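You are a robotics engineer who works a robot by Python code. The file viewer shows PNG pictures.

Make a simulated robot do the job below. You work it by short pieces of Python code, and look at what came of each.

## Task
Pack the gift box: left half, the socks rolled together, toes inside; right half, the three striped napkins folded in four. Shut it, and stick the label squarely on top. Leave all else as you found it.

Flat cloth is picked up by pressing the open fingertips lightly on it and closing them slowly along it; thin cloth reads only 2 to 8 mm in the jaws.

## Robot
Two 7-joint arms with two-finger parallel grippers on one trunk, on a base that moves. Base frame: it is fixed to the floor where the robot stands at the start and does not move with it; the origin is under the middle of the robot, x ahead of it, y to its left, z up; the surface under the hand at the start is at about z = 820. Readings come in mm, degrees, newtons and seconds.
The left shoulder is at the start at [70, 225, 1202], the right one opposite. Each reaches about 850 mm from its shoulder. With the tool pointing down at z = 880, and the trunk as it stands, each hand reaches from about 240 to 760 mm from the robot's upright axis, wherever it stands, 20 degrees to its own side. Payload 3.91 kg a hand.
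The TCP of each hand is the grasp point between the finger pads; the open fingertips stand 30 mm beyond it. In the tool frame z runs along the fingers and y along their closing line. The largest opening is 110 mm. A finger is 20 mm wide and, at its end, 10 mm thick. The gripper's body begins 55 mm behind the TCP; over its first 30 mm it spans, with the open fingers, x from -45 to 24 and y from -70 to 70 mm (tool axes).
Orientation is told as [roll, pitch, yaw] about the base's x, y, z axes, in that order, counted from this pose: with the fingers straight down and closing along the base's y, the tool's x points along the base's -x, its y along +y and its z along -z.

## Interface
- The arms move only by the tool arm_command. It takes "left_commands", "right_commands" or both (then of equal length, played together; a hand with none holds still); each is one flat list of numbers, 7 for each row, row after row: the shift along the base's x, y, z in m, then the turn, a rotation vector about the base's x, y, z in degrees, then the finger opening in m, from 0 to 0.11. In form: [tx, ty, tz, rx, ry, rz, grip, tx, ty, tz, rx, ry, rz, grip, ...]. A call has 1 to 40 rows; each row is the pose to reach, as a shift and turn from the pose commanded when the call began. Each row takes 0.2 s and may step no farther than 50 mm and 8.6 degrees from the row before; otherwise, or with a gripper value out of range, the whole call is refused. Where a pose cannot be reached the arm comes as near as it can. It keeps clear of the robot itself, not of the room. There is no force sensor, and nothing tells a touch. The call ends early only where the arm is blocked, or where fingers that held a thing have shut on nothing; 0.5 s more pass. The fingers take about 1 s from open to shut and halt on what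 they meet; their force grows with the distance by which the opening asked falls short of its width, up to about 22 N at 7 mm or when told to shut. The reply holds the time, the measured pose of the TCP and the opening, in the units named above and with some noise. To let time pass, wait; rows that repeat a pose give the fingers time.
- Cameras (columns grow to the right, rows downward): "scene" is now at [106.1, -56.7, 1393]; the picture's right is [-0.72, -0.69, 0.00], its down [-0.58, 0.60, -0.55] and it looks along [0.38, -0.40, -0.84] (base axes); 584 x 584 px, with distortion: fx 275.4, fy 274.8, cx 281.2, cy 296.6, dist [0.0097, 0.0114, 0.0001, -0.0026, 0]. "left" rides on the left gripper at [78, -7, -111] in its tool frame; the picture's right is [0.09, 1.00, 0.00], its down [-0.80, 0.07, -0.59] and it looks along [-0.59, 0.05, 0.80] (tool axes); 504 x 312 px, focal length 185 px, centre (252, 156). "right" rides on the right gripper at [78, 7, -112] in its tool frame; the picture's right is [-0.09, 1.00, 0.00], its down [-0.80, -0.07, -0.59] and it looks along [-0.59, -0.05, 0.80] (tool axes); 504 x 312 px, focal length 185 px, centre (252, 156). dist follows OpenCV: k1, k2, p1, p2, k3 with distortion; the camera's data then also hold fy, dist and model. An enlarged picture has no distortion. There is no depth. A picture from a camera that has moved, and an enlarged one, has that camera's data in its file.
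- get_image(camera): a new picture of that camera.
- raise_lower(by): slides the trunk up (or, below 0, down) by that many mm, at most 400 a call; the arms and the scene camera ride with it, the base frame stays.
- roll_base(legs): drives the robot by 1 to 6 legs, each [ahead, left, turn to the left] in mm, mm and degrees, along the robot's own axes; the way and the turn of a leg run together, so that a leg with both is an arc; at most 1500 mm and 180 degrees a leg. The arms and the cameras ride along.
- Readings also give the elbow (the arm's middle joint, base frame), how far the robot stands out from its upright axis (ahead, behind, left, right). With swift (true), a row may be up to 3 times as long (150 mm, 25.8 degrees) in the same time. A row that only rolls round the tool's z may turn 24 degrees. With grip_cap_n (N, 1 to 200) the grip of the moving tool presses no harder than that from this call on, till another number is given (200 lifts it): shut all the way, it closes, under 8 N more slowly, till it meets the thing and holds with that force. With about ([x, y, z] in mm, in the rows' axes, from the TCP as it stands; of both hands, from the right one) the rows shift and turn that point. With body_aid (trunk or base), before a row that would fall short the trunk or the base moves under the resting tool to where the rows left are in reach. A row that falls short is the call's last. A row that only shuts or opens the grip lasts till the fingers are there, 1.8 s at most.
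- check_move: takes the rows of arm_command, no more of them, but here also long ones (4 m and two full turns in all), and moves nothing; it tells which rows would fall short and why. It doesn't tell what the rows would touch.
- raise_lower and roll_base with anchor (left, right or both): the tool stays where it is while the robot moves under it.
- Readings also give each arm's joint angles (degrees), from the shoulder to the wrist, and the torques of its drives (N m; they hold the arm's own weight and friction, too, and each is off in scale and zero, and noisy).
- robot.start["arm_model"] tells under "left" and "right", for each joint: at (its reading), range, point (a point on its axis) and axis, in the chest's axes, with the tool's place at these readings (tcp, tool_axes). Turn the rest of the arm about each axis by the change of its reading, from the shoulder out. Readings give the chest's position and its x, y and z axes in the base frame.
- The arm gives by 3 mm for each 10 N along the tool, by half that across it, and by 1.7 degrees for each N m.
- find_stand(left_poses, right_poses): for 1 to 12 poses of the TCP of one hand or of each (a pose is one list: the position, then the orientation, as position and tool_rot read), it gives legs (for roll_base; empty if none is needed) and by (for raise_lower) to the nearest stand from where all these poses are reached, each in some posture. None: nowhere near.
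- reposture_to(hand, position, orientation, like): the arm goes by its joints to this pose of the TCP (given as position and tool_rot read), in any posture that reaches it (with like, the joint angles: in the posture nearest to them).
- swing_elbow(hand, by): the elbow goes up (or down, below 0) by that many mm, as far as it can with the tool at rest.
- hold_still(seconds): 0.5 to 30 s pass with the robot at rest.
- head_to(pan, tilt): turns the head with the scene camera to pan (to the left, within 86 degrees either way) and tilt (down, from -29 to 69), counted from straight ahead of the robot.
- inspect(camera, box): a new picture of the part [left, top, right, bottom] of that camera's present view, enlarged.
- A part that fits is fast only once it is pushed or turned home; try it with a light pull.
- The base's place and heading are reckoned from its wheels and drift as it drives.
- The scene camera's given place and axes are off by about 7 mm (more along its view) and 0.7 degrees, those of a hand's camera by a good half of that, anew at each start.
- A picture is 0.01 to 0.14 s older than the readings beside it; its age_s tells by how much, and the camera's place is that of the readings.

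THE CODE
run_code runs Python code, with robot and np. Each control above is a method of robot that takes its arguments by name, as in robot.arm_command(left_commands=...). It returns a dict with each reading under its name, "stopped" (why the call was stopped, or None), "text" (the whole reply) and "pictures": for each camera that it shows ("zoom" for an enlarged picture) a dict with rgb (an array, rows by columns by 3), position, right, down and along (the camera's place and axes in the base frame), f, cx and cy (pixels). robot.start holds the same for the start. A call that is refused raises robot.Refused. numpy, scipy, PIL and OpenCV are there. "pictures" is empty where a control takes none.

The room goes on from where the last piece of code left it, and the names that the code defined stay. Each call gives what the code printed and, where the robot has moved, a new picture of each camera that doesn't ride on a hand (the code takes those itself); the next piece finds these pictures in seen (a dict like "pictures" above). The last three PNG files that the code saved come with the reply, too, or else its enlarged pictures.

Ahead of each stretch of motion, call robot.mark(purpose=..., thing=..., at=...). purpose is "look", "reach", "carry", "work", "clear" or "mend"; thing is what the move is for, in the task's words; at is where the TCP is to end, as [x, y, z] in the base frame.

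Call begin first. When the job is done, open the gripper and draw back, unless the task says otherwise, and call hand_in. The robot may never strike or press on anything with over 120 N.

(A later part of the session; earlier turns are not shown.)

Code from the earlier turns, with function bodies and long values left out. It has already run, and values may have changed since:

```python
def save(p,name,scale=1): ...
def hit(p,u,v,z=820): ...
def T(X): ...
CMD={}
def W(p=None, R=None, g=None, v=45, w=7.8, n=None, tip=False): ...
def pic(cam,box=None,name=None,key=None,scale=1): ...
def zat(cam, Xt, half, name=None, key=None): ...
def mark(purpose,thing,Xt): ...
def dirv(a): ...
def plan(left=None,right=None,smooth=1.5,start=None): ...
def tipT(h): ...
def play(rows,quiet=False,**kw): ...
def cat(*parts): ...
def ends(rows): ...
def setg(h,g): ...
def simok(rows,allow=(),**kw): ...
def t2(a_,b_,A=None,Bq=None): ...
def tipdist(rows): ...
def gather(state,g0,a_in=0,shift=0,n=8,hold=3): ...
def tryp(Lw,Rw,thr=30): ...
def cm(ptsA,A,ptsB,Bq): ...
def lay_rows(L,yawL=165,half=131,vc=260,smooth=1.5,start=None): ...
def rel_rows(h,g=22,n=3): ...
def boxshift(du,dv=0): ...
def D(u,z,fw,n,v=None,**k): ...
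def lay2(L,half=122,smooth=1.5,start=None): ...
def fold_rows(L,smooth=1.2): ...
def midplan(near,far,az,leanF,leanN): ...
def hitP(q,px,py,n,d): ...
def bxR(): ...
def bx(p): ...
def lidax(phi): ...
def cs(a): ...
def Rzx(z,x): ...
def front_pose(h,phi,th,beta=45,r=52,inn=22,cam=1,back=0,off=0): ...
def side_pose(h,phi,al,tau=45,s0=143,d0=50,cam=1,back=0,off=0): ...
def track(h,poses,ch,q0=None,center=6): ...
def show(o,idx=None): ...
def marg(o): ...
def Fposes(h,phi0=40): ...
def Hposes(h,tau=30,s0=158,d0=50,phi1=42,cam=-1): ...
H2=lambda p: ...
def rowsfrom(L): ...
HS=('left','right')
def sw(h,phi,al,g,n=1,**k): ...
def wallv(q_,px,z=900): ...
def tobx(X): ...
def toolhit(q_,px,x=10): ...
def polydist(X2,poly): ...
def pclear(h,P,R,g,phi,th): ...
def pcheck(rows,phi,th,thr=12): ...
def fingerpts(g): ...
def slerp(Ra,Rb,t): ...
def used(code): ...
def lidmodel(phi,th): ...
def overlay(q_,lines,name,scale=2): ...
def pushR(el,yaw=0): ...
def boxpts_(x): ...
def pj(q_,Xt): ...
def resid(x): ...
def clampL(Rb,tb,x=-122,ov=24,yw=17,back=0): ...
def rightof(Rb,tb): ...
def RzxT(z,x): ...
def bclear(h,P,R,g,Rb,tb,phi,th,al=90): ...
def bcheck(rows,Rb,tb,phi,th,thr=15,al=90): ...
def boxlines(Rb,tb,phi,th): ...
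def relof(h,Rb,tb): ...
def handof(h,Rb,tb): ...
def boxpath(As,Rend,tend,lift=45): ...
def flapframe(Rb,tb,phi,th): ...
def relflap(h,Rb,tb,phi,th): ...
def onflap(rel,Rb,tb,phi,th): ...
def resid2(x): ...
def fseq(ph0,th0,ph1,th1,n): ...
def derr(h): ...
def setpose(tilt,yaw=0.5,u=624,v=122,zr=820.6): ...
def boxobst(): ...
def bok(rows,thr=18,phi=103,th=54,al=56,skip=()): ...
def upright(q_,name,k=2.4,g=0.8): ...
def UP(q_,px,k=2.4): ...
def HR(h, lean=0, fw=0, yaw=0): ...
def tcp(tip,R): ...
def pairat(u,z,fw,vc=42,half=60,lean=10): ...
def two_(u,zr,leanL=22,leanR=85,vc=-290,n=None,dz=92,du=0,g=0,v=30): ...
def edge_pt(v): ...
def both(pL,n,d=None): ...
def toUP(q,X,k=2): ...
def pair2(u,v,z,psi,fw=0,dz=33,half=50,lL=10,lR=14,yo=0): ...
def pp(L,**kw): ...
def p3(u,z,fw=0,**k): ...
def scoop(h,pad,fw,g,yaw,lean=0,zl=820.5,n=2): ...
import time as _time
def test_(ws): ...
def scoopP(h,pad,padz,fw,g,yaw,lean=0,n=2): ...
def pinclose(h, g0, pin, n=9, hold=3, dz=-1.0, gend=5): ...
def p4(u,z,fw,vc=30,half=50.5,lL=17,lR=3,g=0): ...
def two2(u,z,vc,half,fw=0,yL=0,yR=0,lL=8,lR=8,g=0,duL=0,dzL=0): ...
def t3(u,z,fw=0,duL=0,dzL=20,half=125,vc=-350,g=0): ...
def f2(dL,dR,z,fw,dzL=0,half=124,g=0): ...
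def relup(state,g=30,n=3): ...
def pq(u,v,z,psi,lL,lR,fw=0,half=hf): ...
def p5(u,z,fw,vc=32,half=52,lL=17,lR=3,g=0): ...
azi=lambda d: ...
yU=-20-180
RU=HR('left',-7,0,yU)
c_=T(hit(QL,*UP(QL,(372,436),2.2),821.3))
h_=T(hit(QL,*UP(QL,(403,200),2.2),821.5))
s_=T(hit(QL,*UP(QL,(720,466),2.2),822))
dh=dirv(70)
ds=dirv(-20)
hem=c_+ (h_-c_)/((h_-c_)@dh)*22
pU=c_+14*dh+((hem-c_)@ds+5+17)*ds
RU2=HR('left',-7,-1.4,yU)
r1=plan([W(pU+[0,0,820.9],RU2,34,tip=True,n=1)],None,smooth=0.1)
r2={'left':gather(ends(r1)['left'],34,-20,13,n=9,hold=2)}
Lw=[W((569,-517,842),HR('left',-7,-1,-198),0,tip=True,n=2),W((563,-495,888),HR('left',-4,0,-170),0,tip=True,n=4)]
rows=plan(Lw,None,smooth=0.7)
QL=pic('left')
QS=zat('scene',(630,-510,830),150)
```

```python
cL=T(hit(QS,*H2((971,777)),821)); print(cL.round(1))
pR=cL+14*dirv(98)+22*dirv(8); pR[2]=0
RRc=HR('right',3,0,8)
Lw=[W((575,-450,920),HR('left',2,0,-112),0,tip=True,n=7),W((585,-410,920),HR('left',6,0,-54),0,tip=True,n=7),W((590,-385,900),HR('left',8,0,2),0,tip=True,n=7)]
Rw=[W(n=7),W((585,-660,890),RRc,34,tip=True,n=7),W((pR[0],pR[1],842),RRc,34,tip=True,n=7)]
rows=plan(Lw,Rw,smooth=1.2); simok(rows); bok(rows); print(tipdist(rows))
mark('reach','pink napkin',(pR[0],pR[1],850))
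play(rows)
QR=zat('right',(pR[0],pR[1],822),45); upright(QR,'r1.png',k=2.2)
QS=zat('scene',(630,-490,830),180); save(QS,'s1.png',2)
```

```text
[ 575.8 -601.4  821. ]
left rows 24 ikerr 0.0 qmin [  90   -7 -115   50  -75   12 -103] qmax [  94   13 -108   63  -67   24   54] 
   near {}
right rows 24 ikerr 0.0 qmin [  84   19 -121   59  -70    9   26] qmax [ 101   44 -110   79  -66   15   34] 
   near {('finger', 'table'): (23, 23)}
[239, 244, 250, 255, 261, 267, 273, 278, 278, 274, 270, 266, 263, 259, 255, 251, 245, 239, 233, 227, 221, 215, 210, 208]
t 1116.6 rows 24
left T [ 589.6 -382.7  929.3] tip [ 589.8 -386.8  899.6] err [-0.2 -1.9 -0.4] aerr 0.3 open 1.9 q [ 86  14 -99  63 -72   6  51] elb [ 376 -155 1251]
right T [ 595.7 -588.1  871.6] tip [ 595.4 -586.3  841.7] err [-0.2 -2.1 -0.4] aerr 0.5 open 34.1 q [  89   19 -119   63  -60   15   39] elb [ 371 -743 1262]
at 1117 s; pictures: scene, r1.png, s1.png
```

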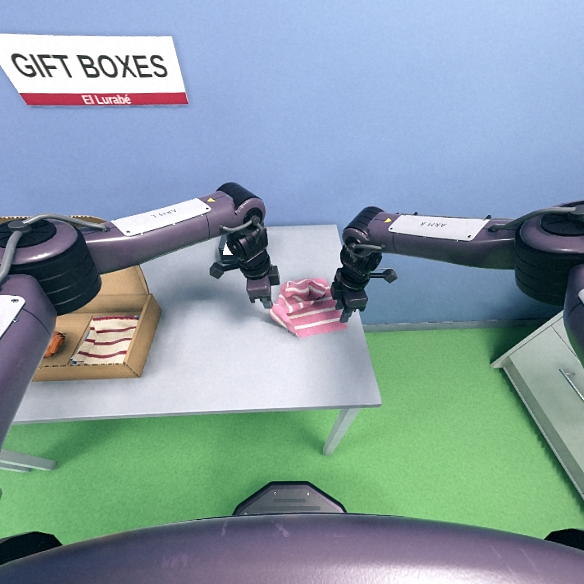

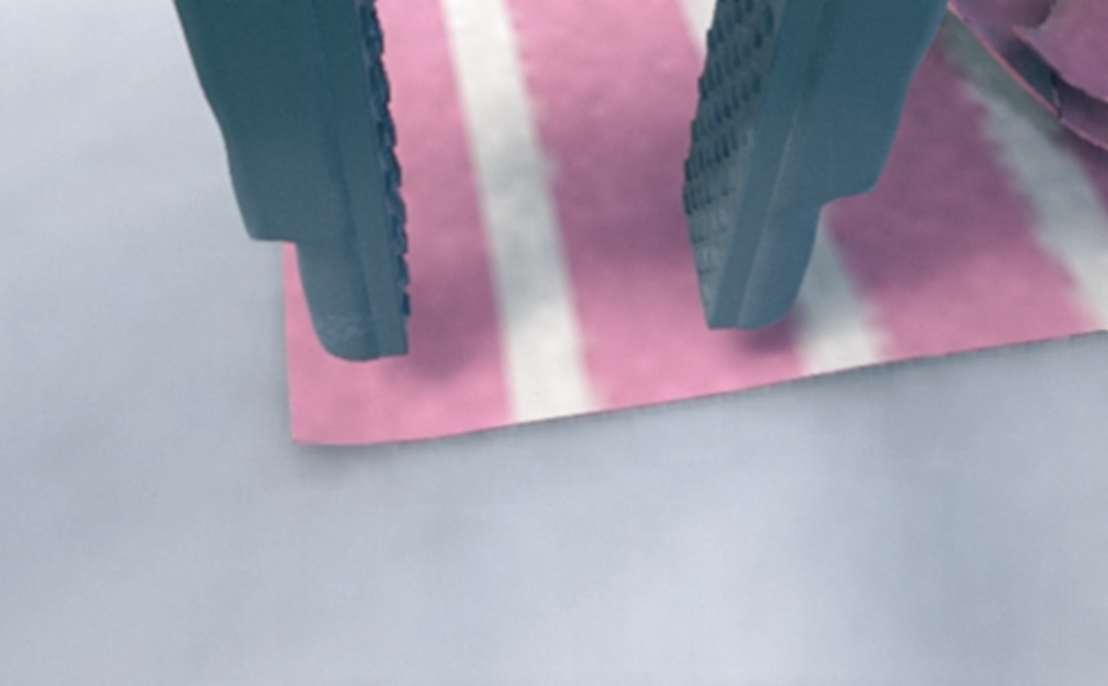

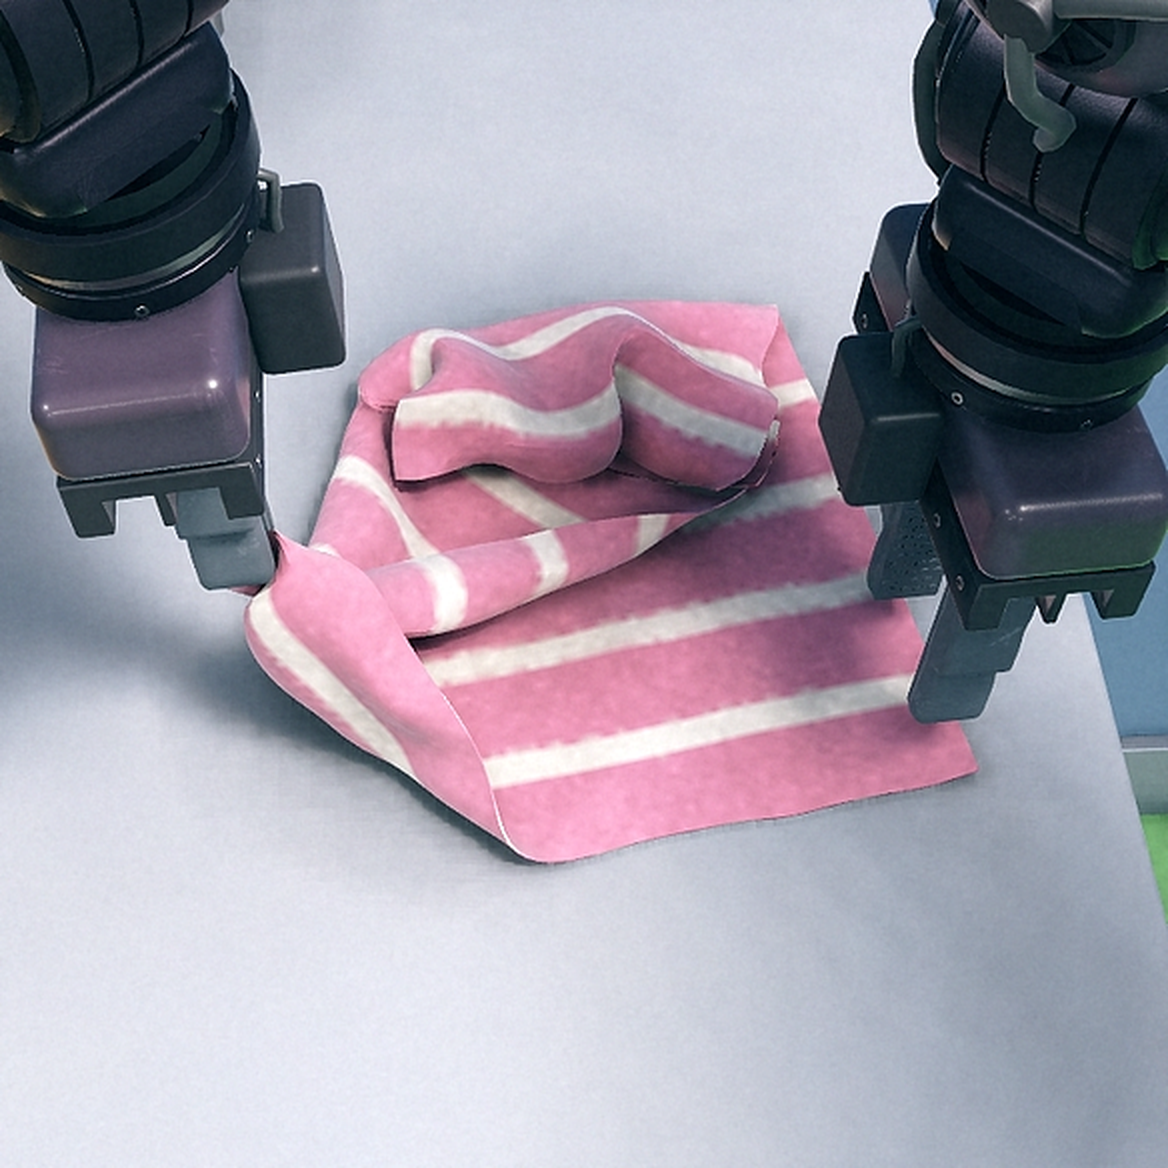

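```python
c_=T(hit(QR,*UP(QR,(294,442),2.2),821.8)); h_=T(hit(QR,*UP(QR,(284,245),2.2),821.3)); s_=T(hit(QR,*UP(QR,(900,359),2.2),821.3))
print(c_.round(1),azi(h_-c_),azi(s_-c_))
yR=round((azi(s_-c_)+azi(h_-c_)-90)/2); dh=dirv(yR+90); ds=dirv(yR)
pR=c_+14*dh+22.5*ds; pR[2]=0; print(yR,pR.round(1))
pR=pR+[0,2,0]   # the arm stands 2 mm right of its aim here
RRc=HR('right',3,0,yR)
r1=plan(None,[W(pR+[0,0,829],RRc,34,tip=True,n=2),W(pR+[0,0,819.6],RRc,34,tip=True,n=3),W(n=1)],smooth=0.3)
simok(r1,allow=('table',)); play(r1)
QR=zat('right',(pR[0],pR[1],822),40); upright(QR,'r0.png',k=2.2)
play({'right':gather(CMD['right'],34,n=8,hold=2)},grip_cap_n=22); setg('right',0)
QR=zat('right',(pR[0],pR[1],822),40); upright(QR,'r1.png',k=2.2)
```

```text
[ 563.7 -599.9  821.8] 101.37852372992712 11.140245053657754
11 [ 583.1 -581.9    0. ]
right rows 7 ikerr 0.0 qmin [  82   19 -117   60  -64    7   32] qmax [  87   20 -110   62  -61   13   37] 
   near {('finger', 'table'): (1, 5)}
t 1118.2 rows 7
right T [ 583.5 -582.9  851.5] tip [ 583.4 -581.4  821.5] err [ 0.1 -1.5  1.9] aerr 0.3 open 34.1 q [  87   19 -120   64  -58   12   38] elb [ 369 -742 1252]
t 1122.5 rows 10
right T [ 583.9 -582.5  851.4] tip [ 583.8 -580.9  821.4] err [ 0.5 -1.1  1.8] aerr 0.4 open 1.6 q [  88   18 -122   65  -57   14   40] elb [ 370 -741 1256]
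at 1123 s; pictures: scene, r0.png, r1.png
```

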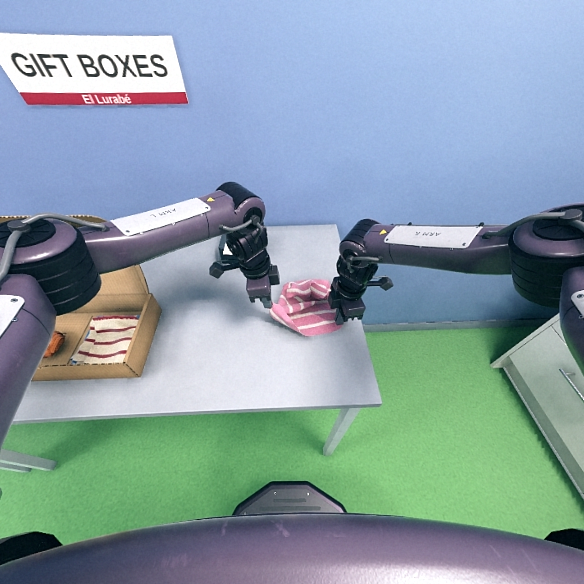

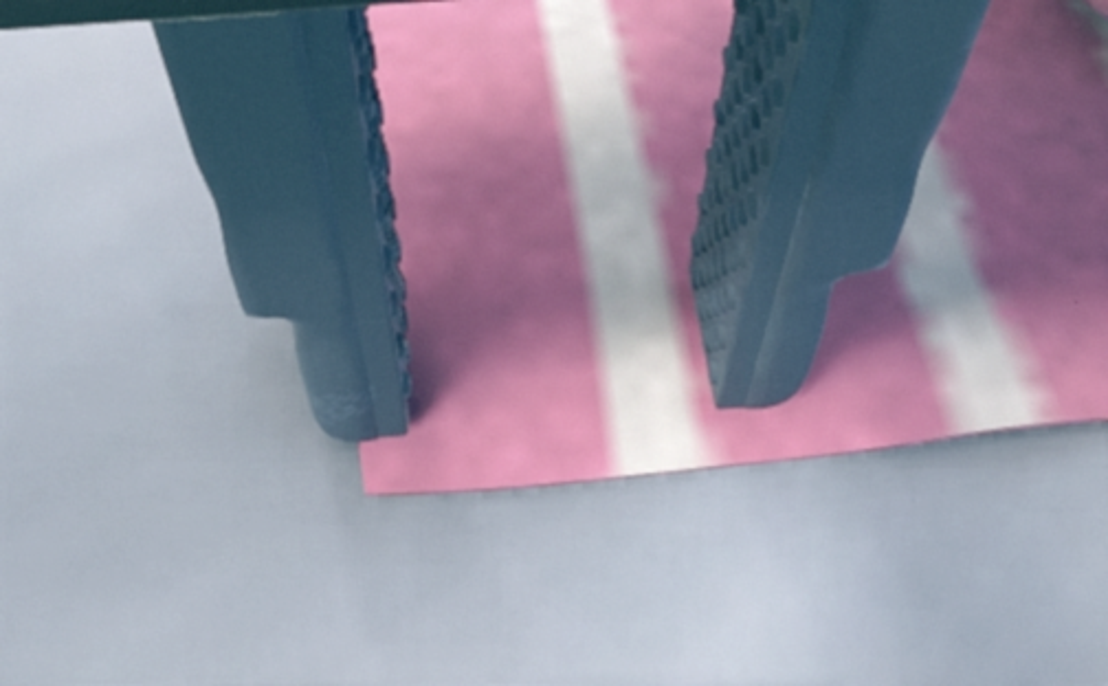

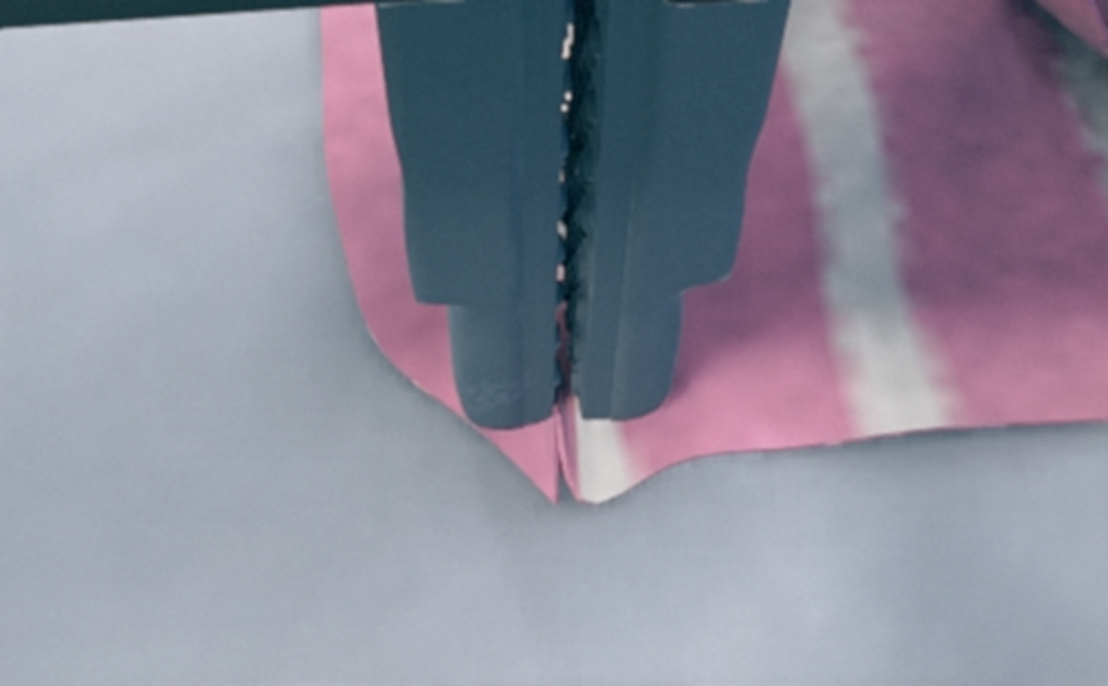

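```python
mark('work','pink napkin',(430,-425,1195))
L=[(3,two2(583,880,-480,103,yL=2,yR=9,lL=8,lR=5,duL=4,dzL=35)),(4,two2(555,990,-465,120,yR=4,dzL=10)),(4,two2(500,1100,-445,127)),(4,two2(430,1165,-425,127))]
rows=pp(L); print(tipdist(rows)); simok(rows,allow=('table',)); bok(rows); play(rows)
_time.sleep(1.5)
QS=zat('scene',(430,-425,1000),210); save(QS,'s1.png',2)
QL=pic('left'); upright(QL,'l1.png')
QR=pic('right'); upright(QR,'r1.png')
```

```text
[210, 209, 208, 211, 217, 225, 232, 239, 244, 247, 250, 253, 254, 254, 254, 254, 254]
left rows 17 ikerr 0.0 qmin [  87   14 -117   62  -74    8   51] qmax [ 141   41 -102  115  -70   40   73] 
   near {}
right rows 17 ikerr 0.0 qmin [  87   19 -119   63  -74   12   37] qmax [ 140   38 -110  114  -59   40   76] 
   near {('finger', 'table'): (8, 0)}
t 1126.6 rows 17
left T [ 430.  -295.  1194.2] tip [ 430.  -299.2 1164.5] err [ 0.  -1.2 -0.5] aerr 0.1 open 1.9 q [ 143   41 -118  116  -72   40   74] elb [ 234  -28 1461]
right T [ 429.9 -558.2 1194.3] tip [ 429.9 -553.9 1164.6] err [-0.1 -2.  -0.4] aerr 0.2 open 1.6 q [ 141   39 -116  115  -71   40   77] elb [ 242 -834 1462]
at 1129 s; pictures: scene, s1.png, l1.png, r1.png
```

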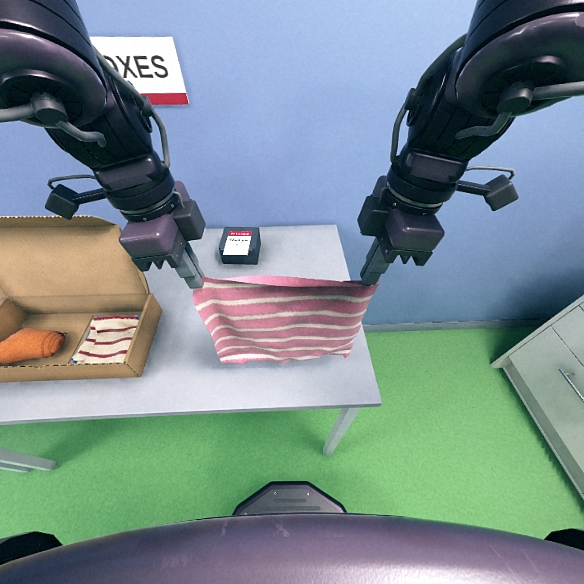

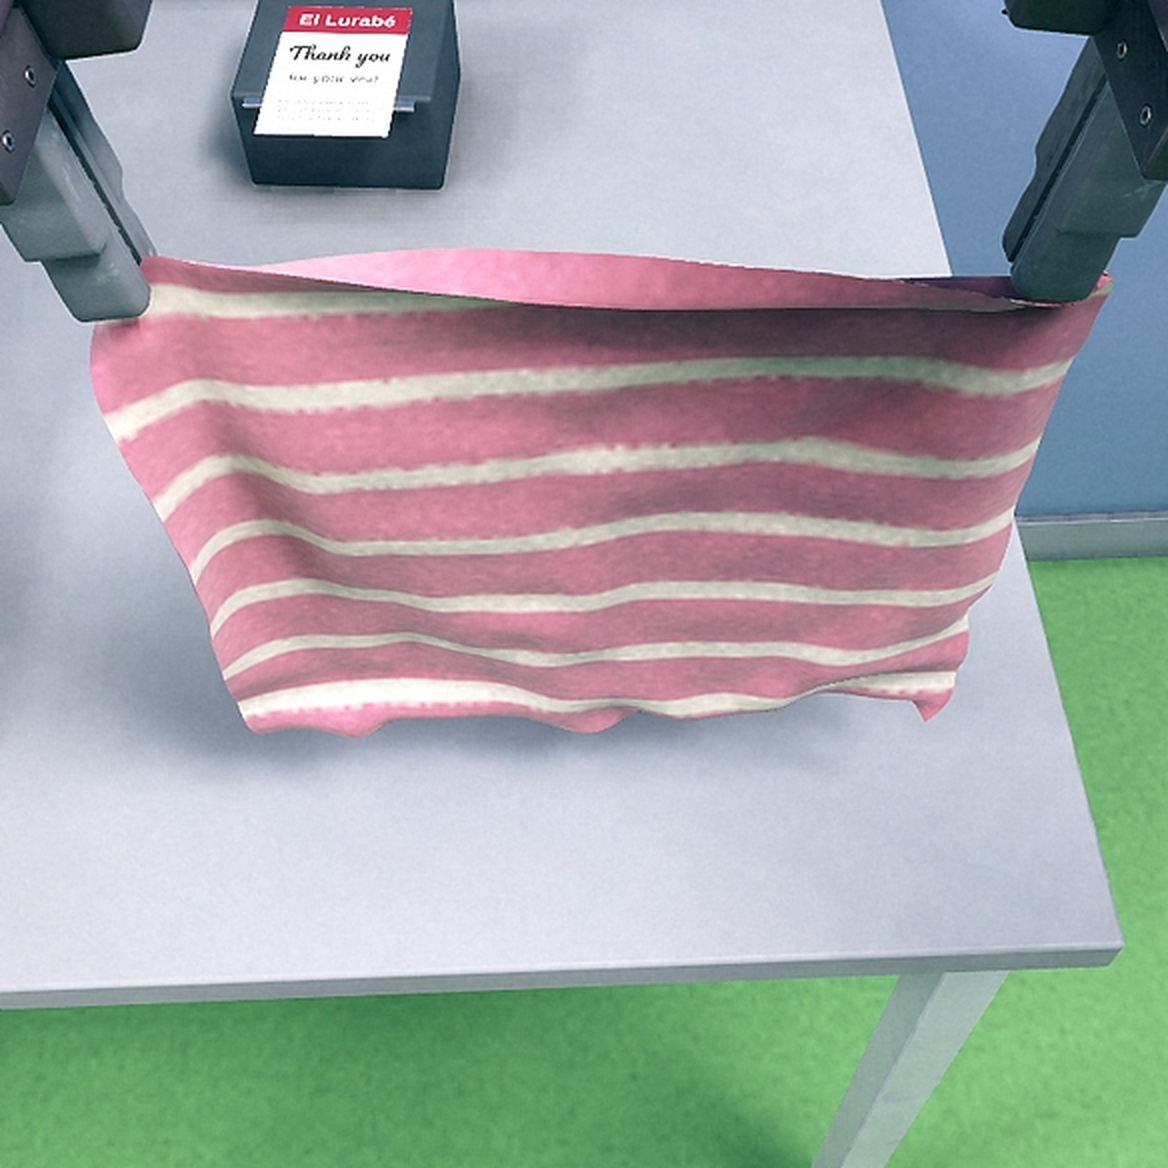

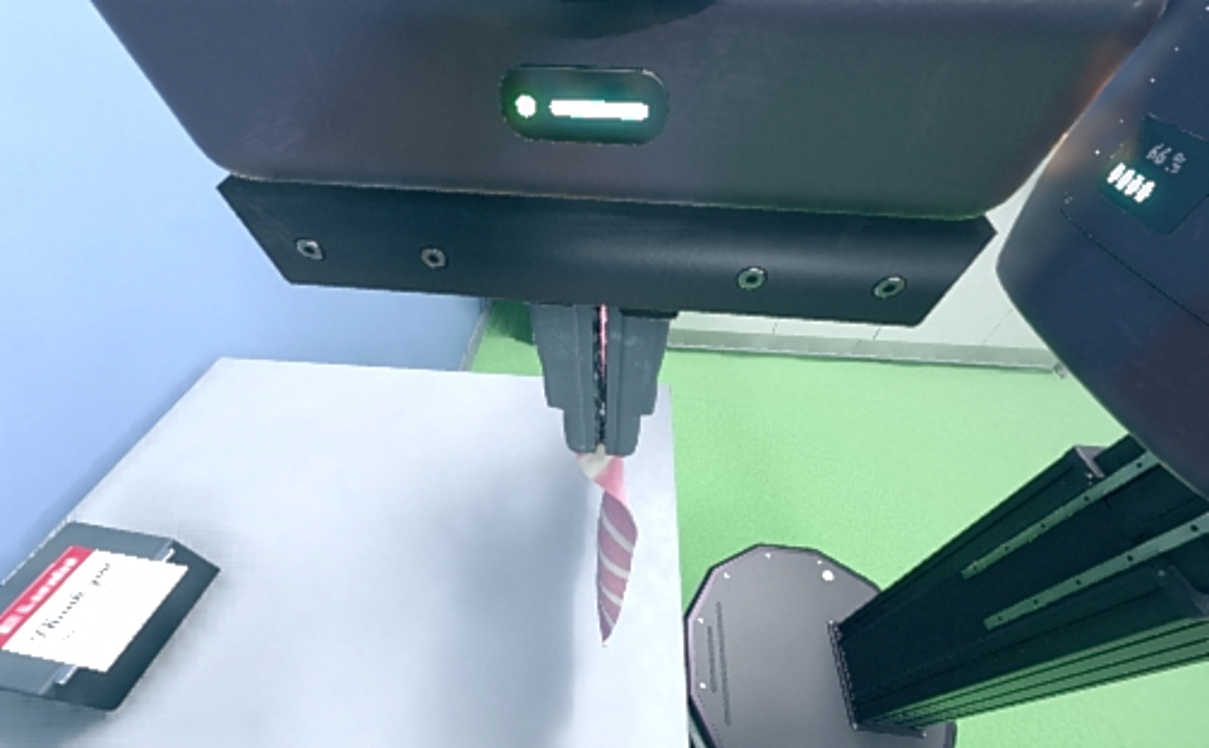

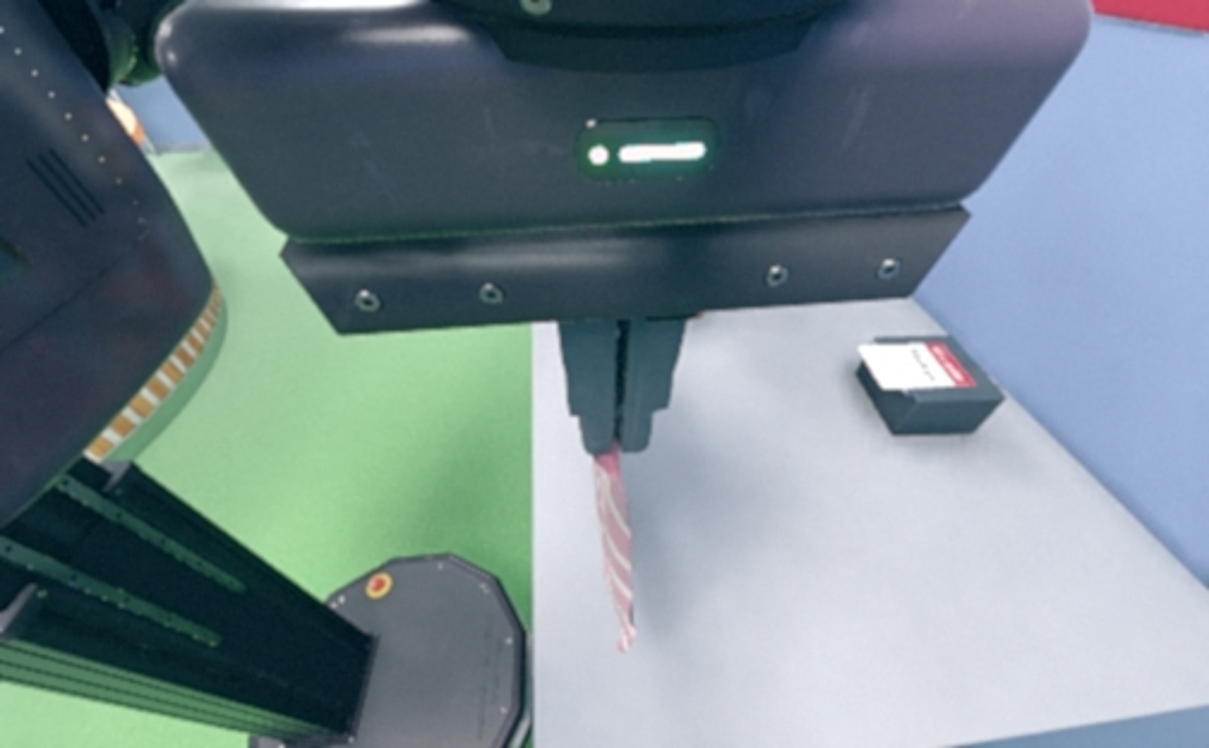

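```python
print(t2(UP(QL,(604,646)),H2((250,731)),QL,QS),t2(UP(QR,(622,653)),H2((927,721)),QR,QS))
print('edge',T(hit(QS,*H2((20,989)),820)).round(1),T(hit(QS,*H2((1122,943)),820)).round(1))
QR2=zat('right',(432,-560,900),35); upright(QR2,'r1.png',k=2.2)
QS2=zat('scene',(430,-425,895),170); save(QS2,'s1.png',2)
```

```text
(array([ 424.1, -290.3,  904.4]), [2.2, 2.2]) (array([ 435.5, -566.1,  883.2]), [3.7, 3.7])
edge [ 348.3 -186.5  820. ] [ 360.8 -649.6  820. ]
at 1129 s; pictures: r1.png, s1.png
```

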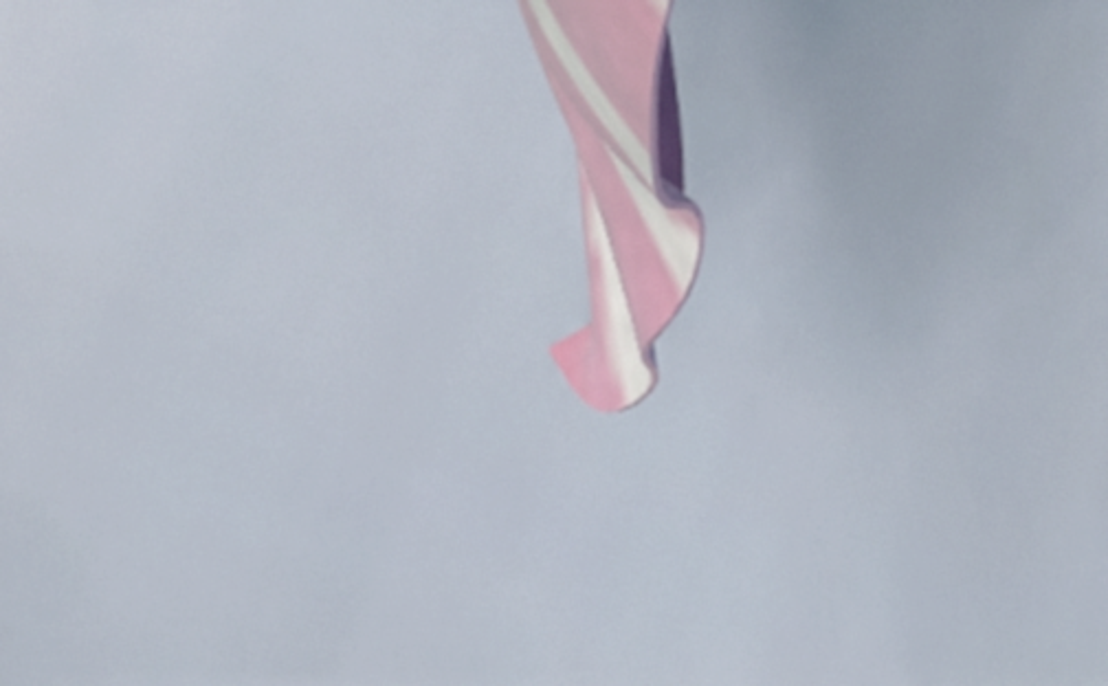

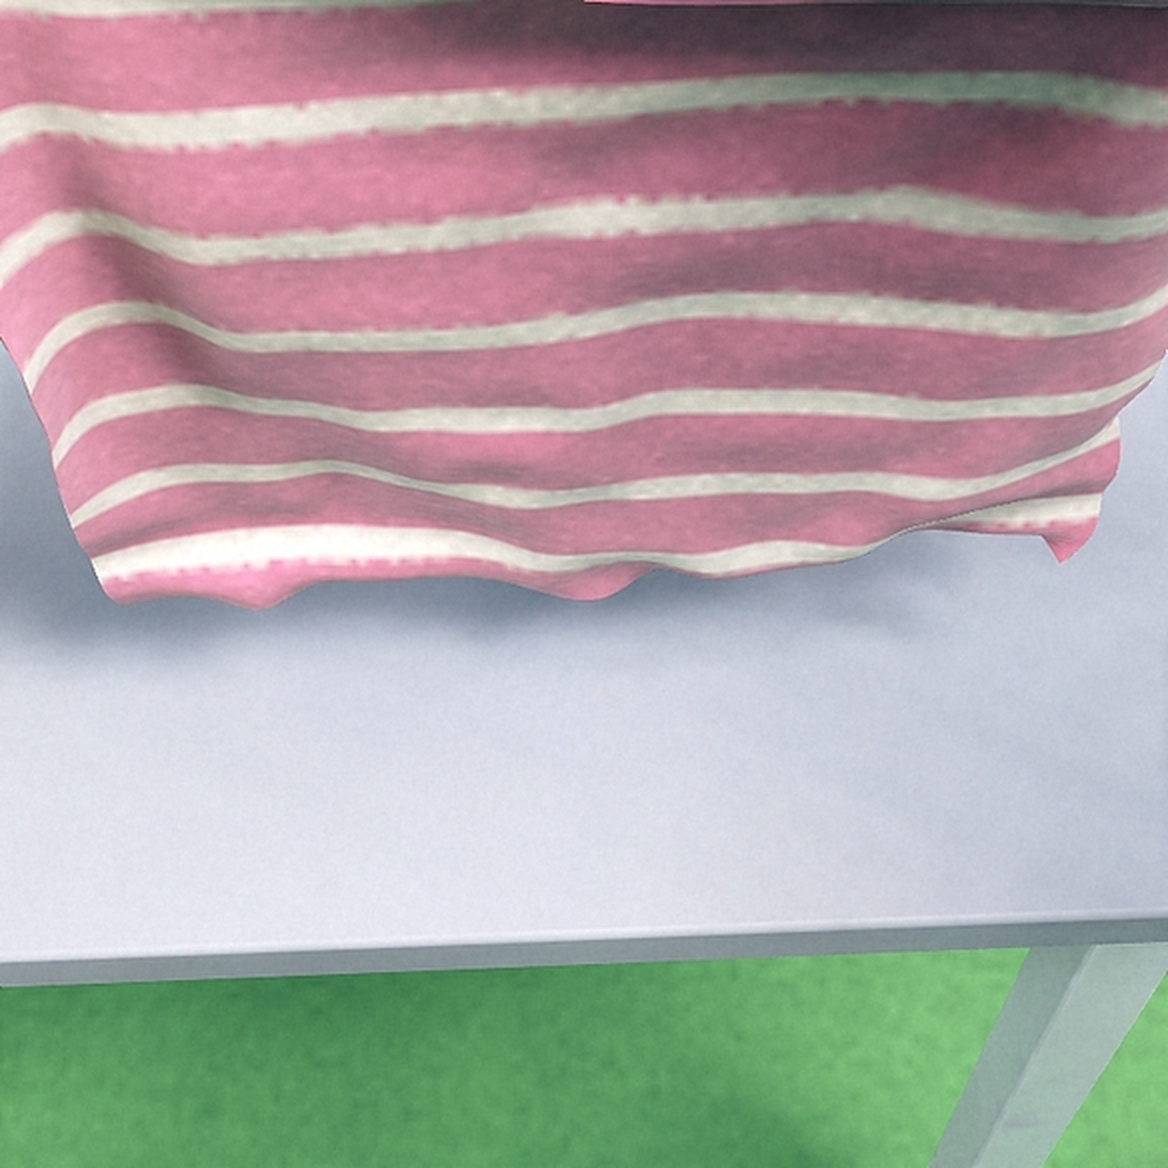

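```python
def t4(u,z,fw=0,yw=0,half=127,vc=-400,g=0):
    d=dirv(90+yw); c=np.array([u,vc,z],float)
    return W(c+half*d,HR('left',8,fw,yw),g,tip=True),W(c-half*d,HR('right',8,fw,yw),g,tip=True)
L=[(4,t4(335,1120,vc=-405)),(4,t4(326,1042,vc=-395)),(3,t4(400,1032,3,-3,vc=-397)),(4,t4(492,1002,8,-5,vc=-404)),(3,t4(555,964,14,-6,vc=-410)),(3,t4(556,928,16,-6,vc=-410))]
rows=pp(L); simok(rows); bok(rows)
mark('work','pink napkin',(548,-410,957))
play(rows)
QS=zat('scene',(470,-405,830),200); save(QS,'s1.png',2)
QL=pic('left'); upright(QL,'l1.png')
QR=pic('right'); upright(QR,'r1.png')
```

```text
left rows 23 ikerr 0.0 qmin [  94   41 -118   96  -74   -5   46] qmax [ 142   59 -108  142  -58   40   84] 
   near {}
right rows 23 ikerr 0.0 qmin [  96   34 -116  101  -71  -11   70] qmax [ 141   44 -108  138  -59   40   98] 
   near {}
t 1134.7 rows 23
left T [ 561.8 -280.4  956.3] tip [ 569.6 -285.4  927.7] err [ 0.3 -1.7 -0.3] aerr 0.2 open 1.9 q [ 106   38 -125   99  -47    1   53] elb [ 322  -40 1334]
right T [ 534.  -541.3  956.5] tip [ 542.6 -538.   928. ] err [-0.1 -1.7 -0.1] aerr 0.2 open 1.6 q [ 107   30 -125  104  -50   -5   76] elb [ 341 -796 1345]
at 1135 s; pictures: scene, s1.png, l1.png, r1.png
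```

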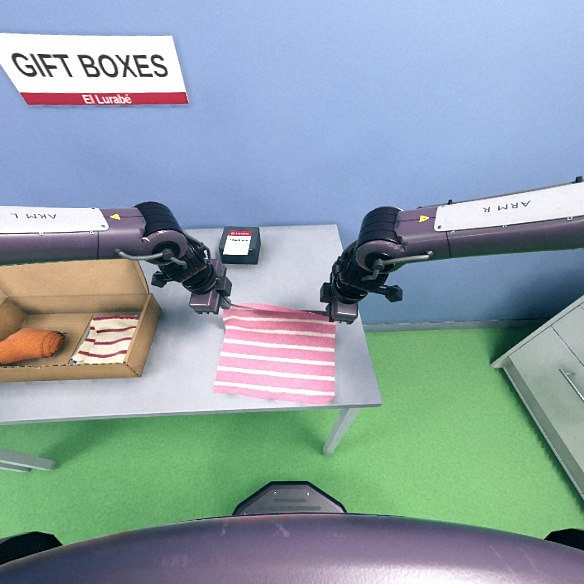

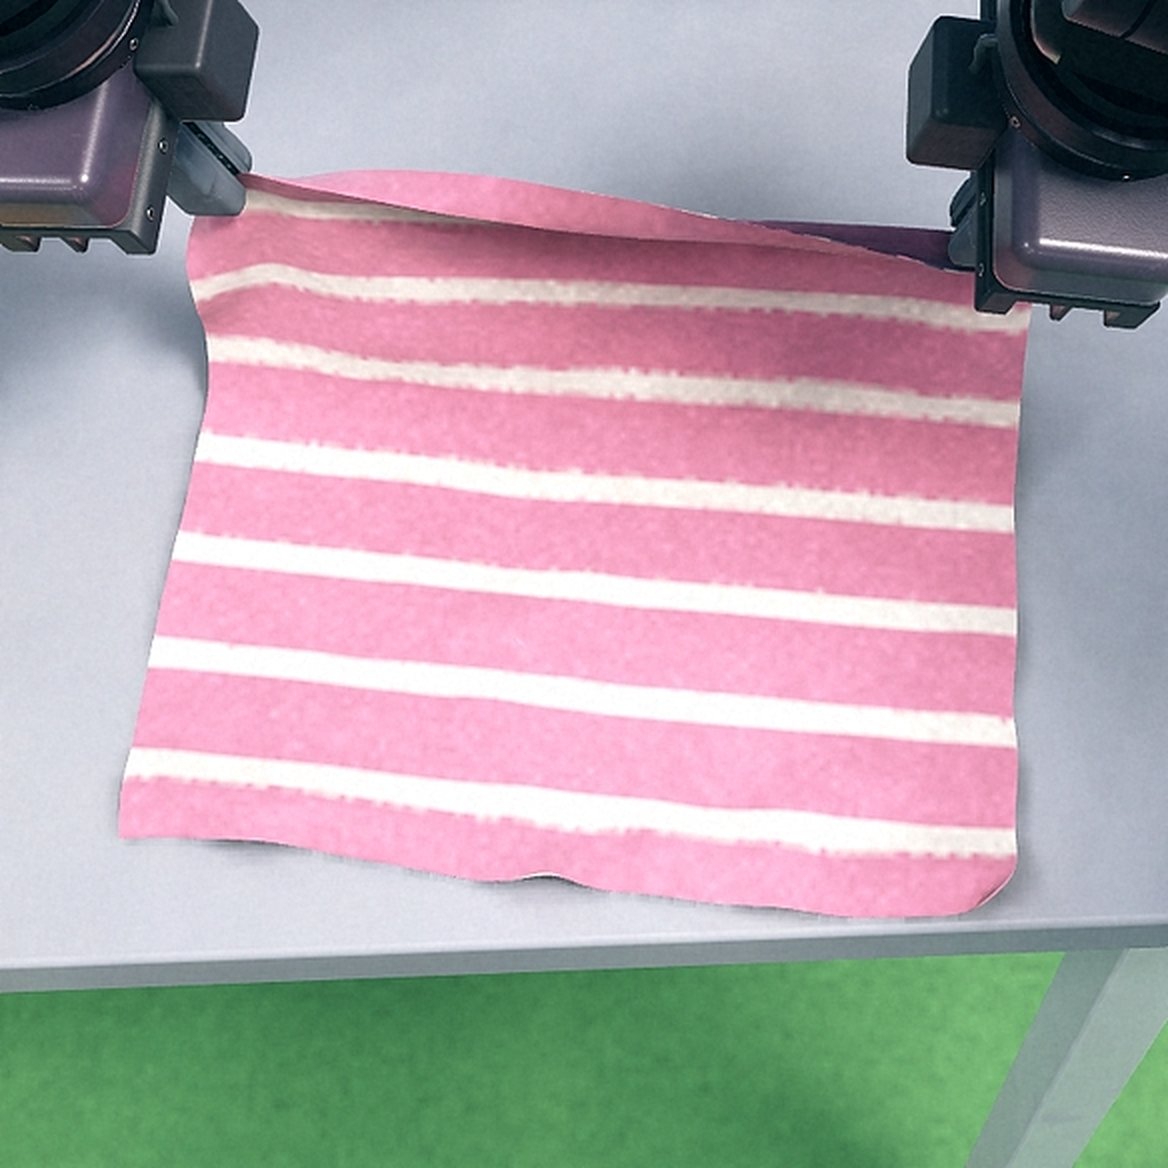

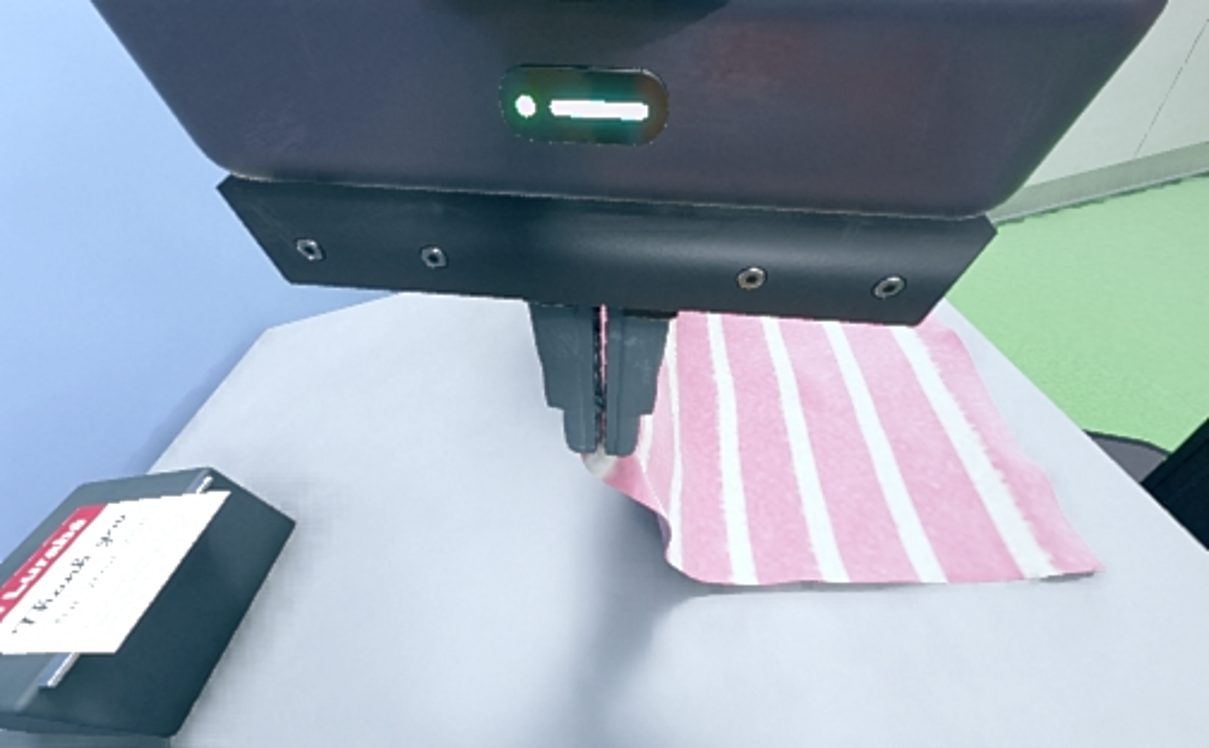

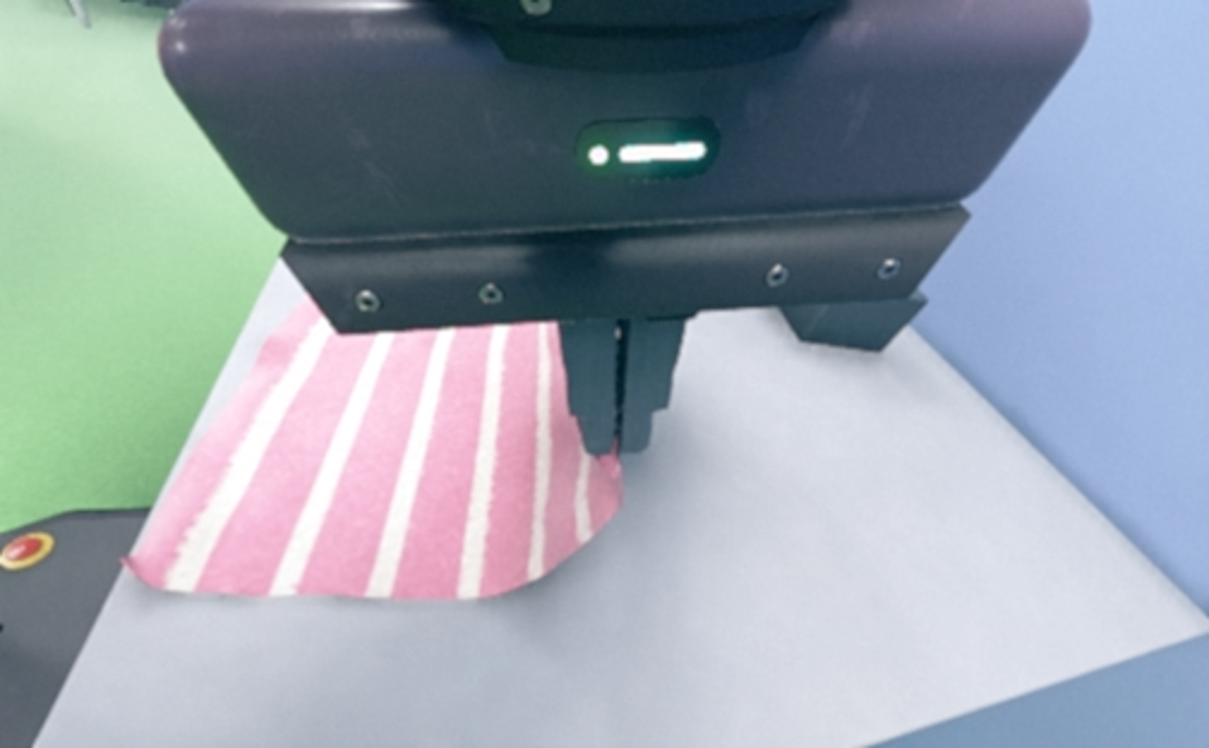

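```python
cL=T(hit(QS,*H2((120,836)),821)); cR=T(hit(QS,*H2((1014,922)),821)); print(cL.round(),cR.round(),T(hit(QL,*UP(QL,(1102,570)),821)).round(),T(hit(QR,*UP(QR,(135,585)),821)).round(),np.linalg.norm(cL-cR))
sL=T(hit(QS,*H2((178,545)),821)); sR=T(hit(QS,*H2((1015,620)),821)); print(sL.round(),sR.round(),np.linalg.norm(sL-sR))
e1=(cL-cR); e1[2]=0; e1/=np.linalg.norm(e1); e2=np.array([e1[1],-e1[0],0]); yw=np.degrees(np.arctan2(e2[1],e2[0])); print(yw)
mid=(cL+cR)/2
print([((tipT(h)-mid)@e1,(tipT(h)-mid)@e2) for h in HS], ((sL+sR)/2-mid)@e1)
L=[(3,f2(138,138,922,22,half=127)),(3,f2(88,88,897,28,half=127)),(4,f2(40,40,858,34,half=126))]
rows=pp(L); simok(rows); bok(rows)
mark('work','pink napkin',(415,-400,880))
play(rows)
QS=zat('scene',(470,-405,830),200); save(QS,'s1.png',2)
QL=pic('left'); upright(QL,'l1.png')
QR=pic('right'); upright(QR,'r1.png')
```

```text
[ 389. -257.  821.] [ 358. -539.  821.] [ 393. -257.  821.] [ 368. -537.  821.] 283.60362780047683
[ 492. -263.  821.] [ 459. -553.  821.] 292.1194748453258
-6.24016494032487
[(np.float64(135.30660864024318), np.float64(182.39955993140825)), (np.float64(-118.69115996176652), np.float64(183.46424072860322))] 1.7617625094706508
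left rows 12 ikerr 0.0 qmin [  64   40 -121   99  -52  -45   18] qmax [ 103   67 -106  128  -20   -2   51] 
   near {}
right rows 12 ikerr 0.0 qmin [  71   32 -121  104  -58  -64   69] qmax [ 104   42 -112  127  -48   -8   79] 
   near {}
t 1137.7 rows 12
left T [ 411.2 -273.1  882.7] tip [ 427.3 -279.1  858.1] err [ 0.6 -1.6  0.1] aerr 0.3 open 1.9 q [  80   64 -124  128  -16  -44   24] elb [ 225   50 1239]
right T [ 382.9 -532.7  882.7] tip [ 399.8 -530.3  858. ] err [ 0.6 -2.3  0.1] aerr 0.2 open 1.6 q [  89   30 -129  127  -49  -58   88] elb [ 348 -797 1258]
at 1138 s; pictures: scene, s1.png, l1.png, r1.png
```

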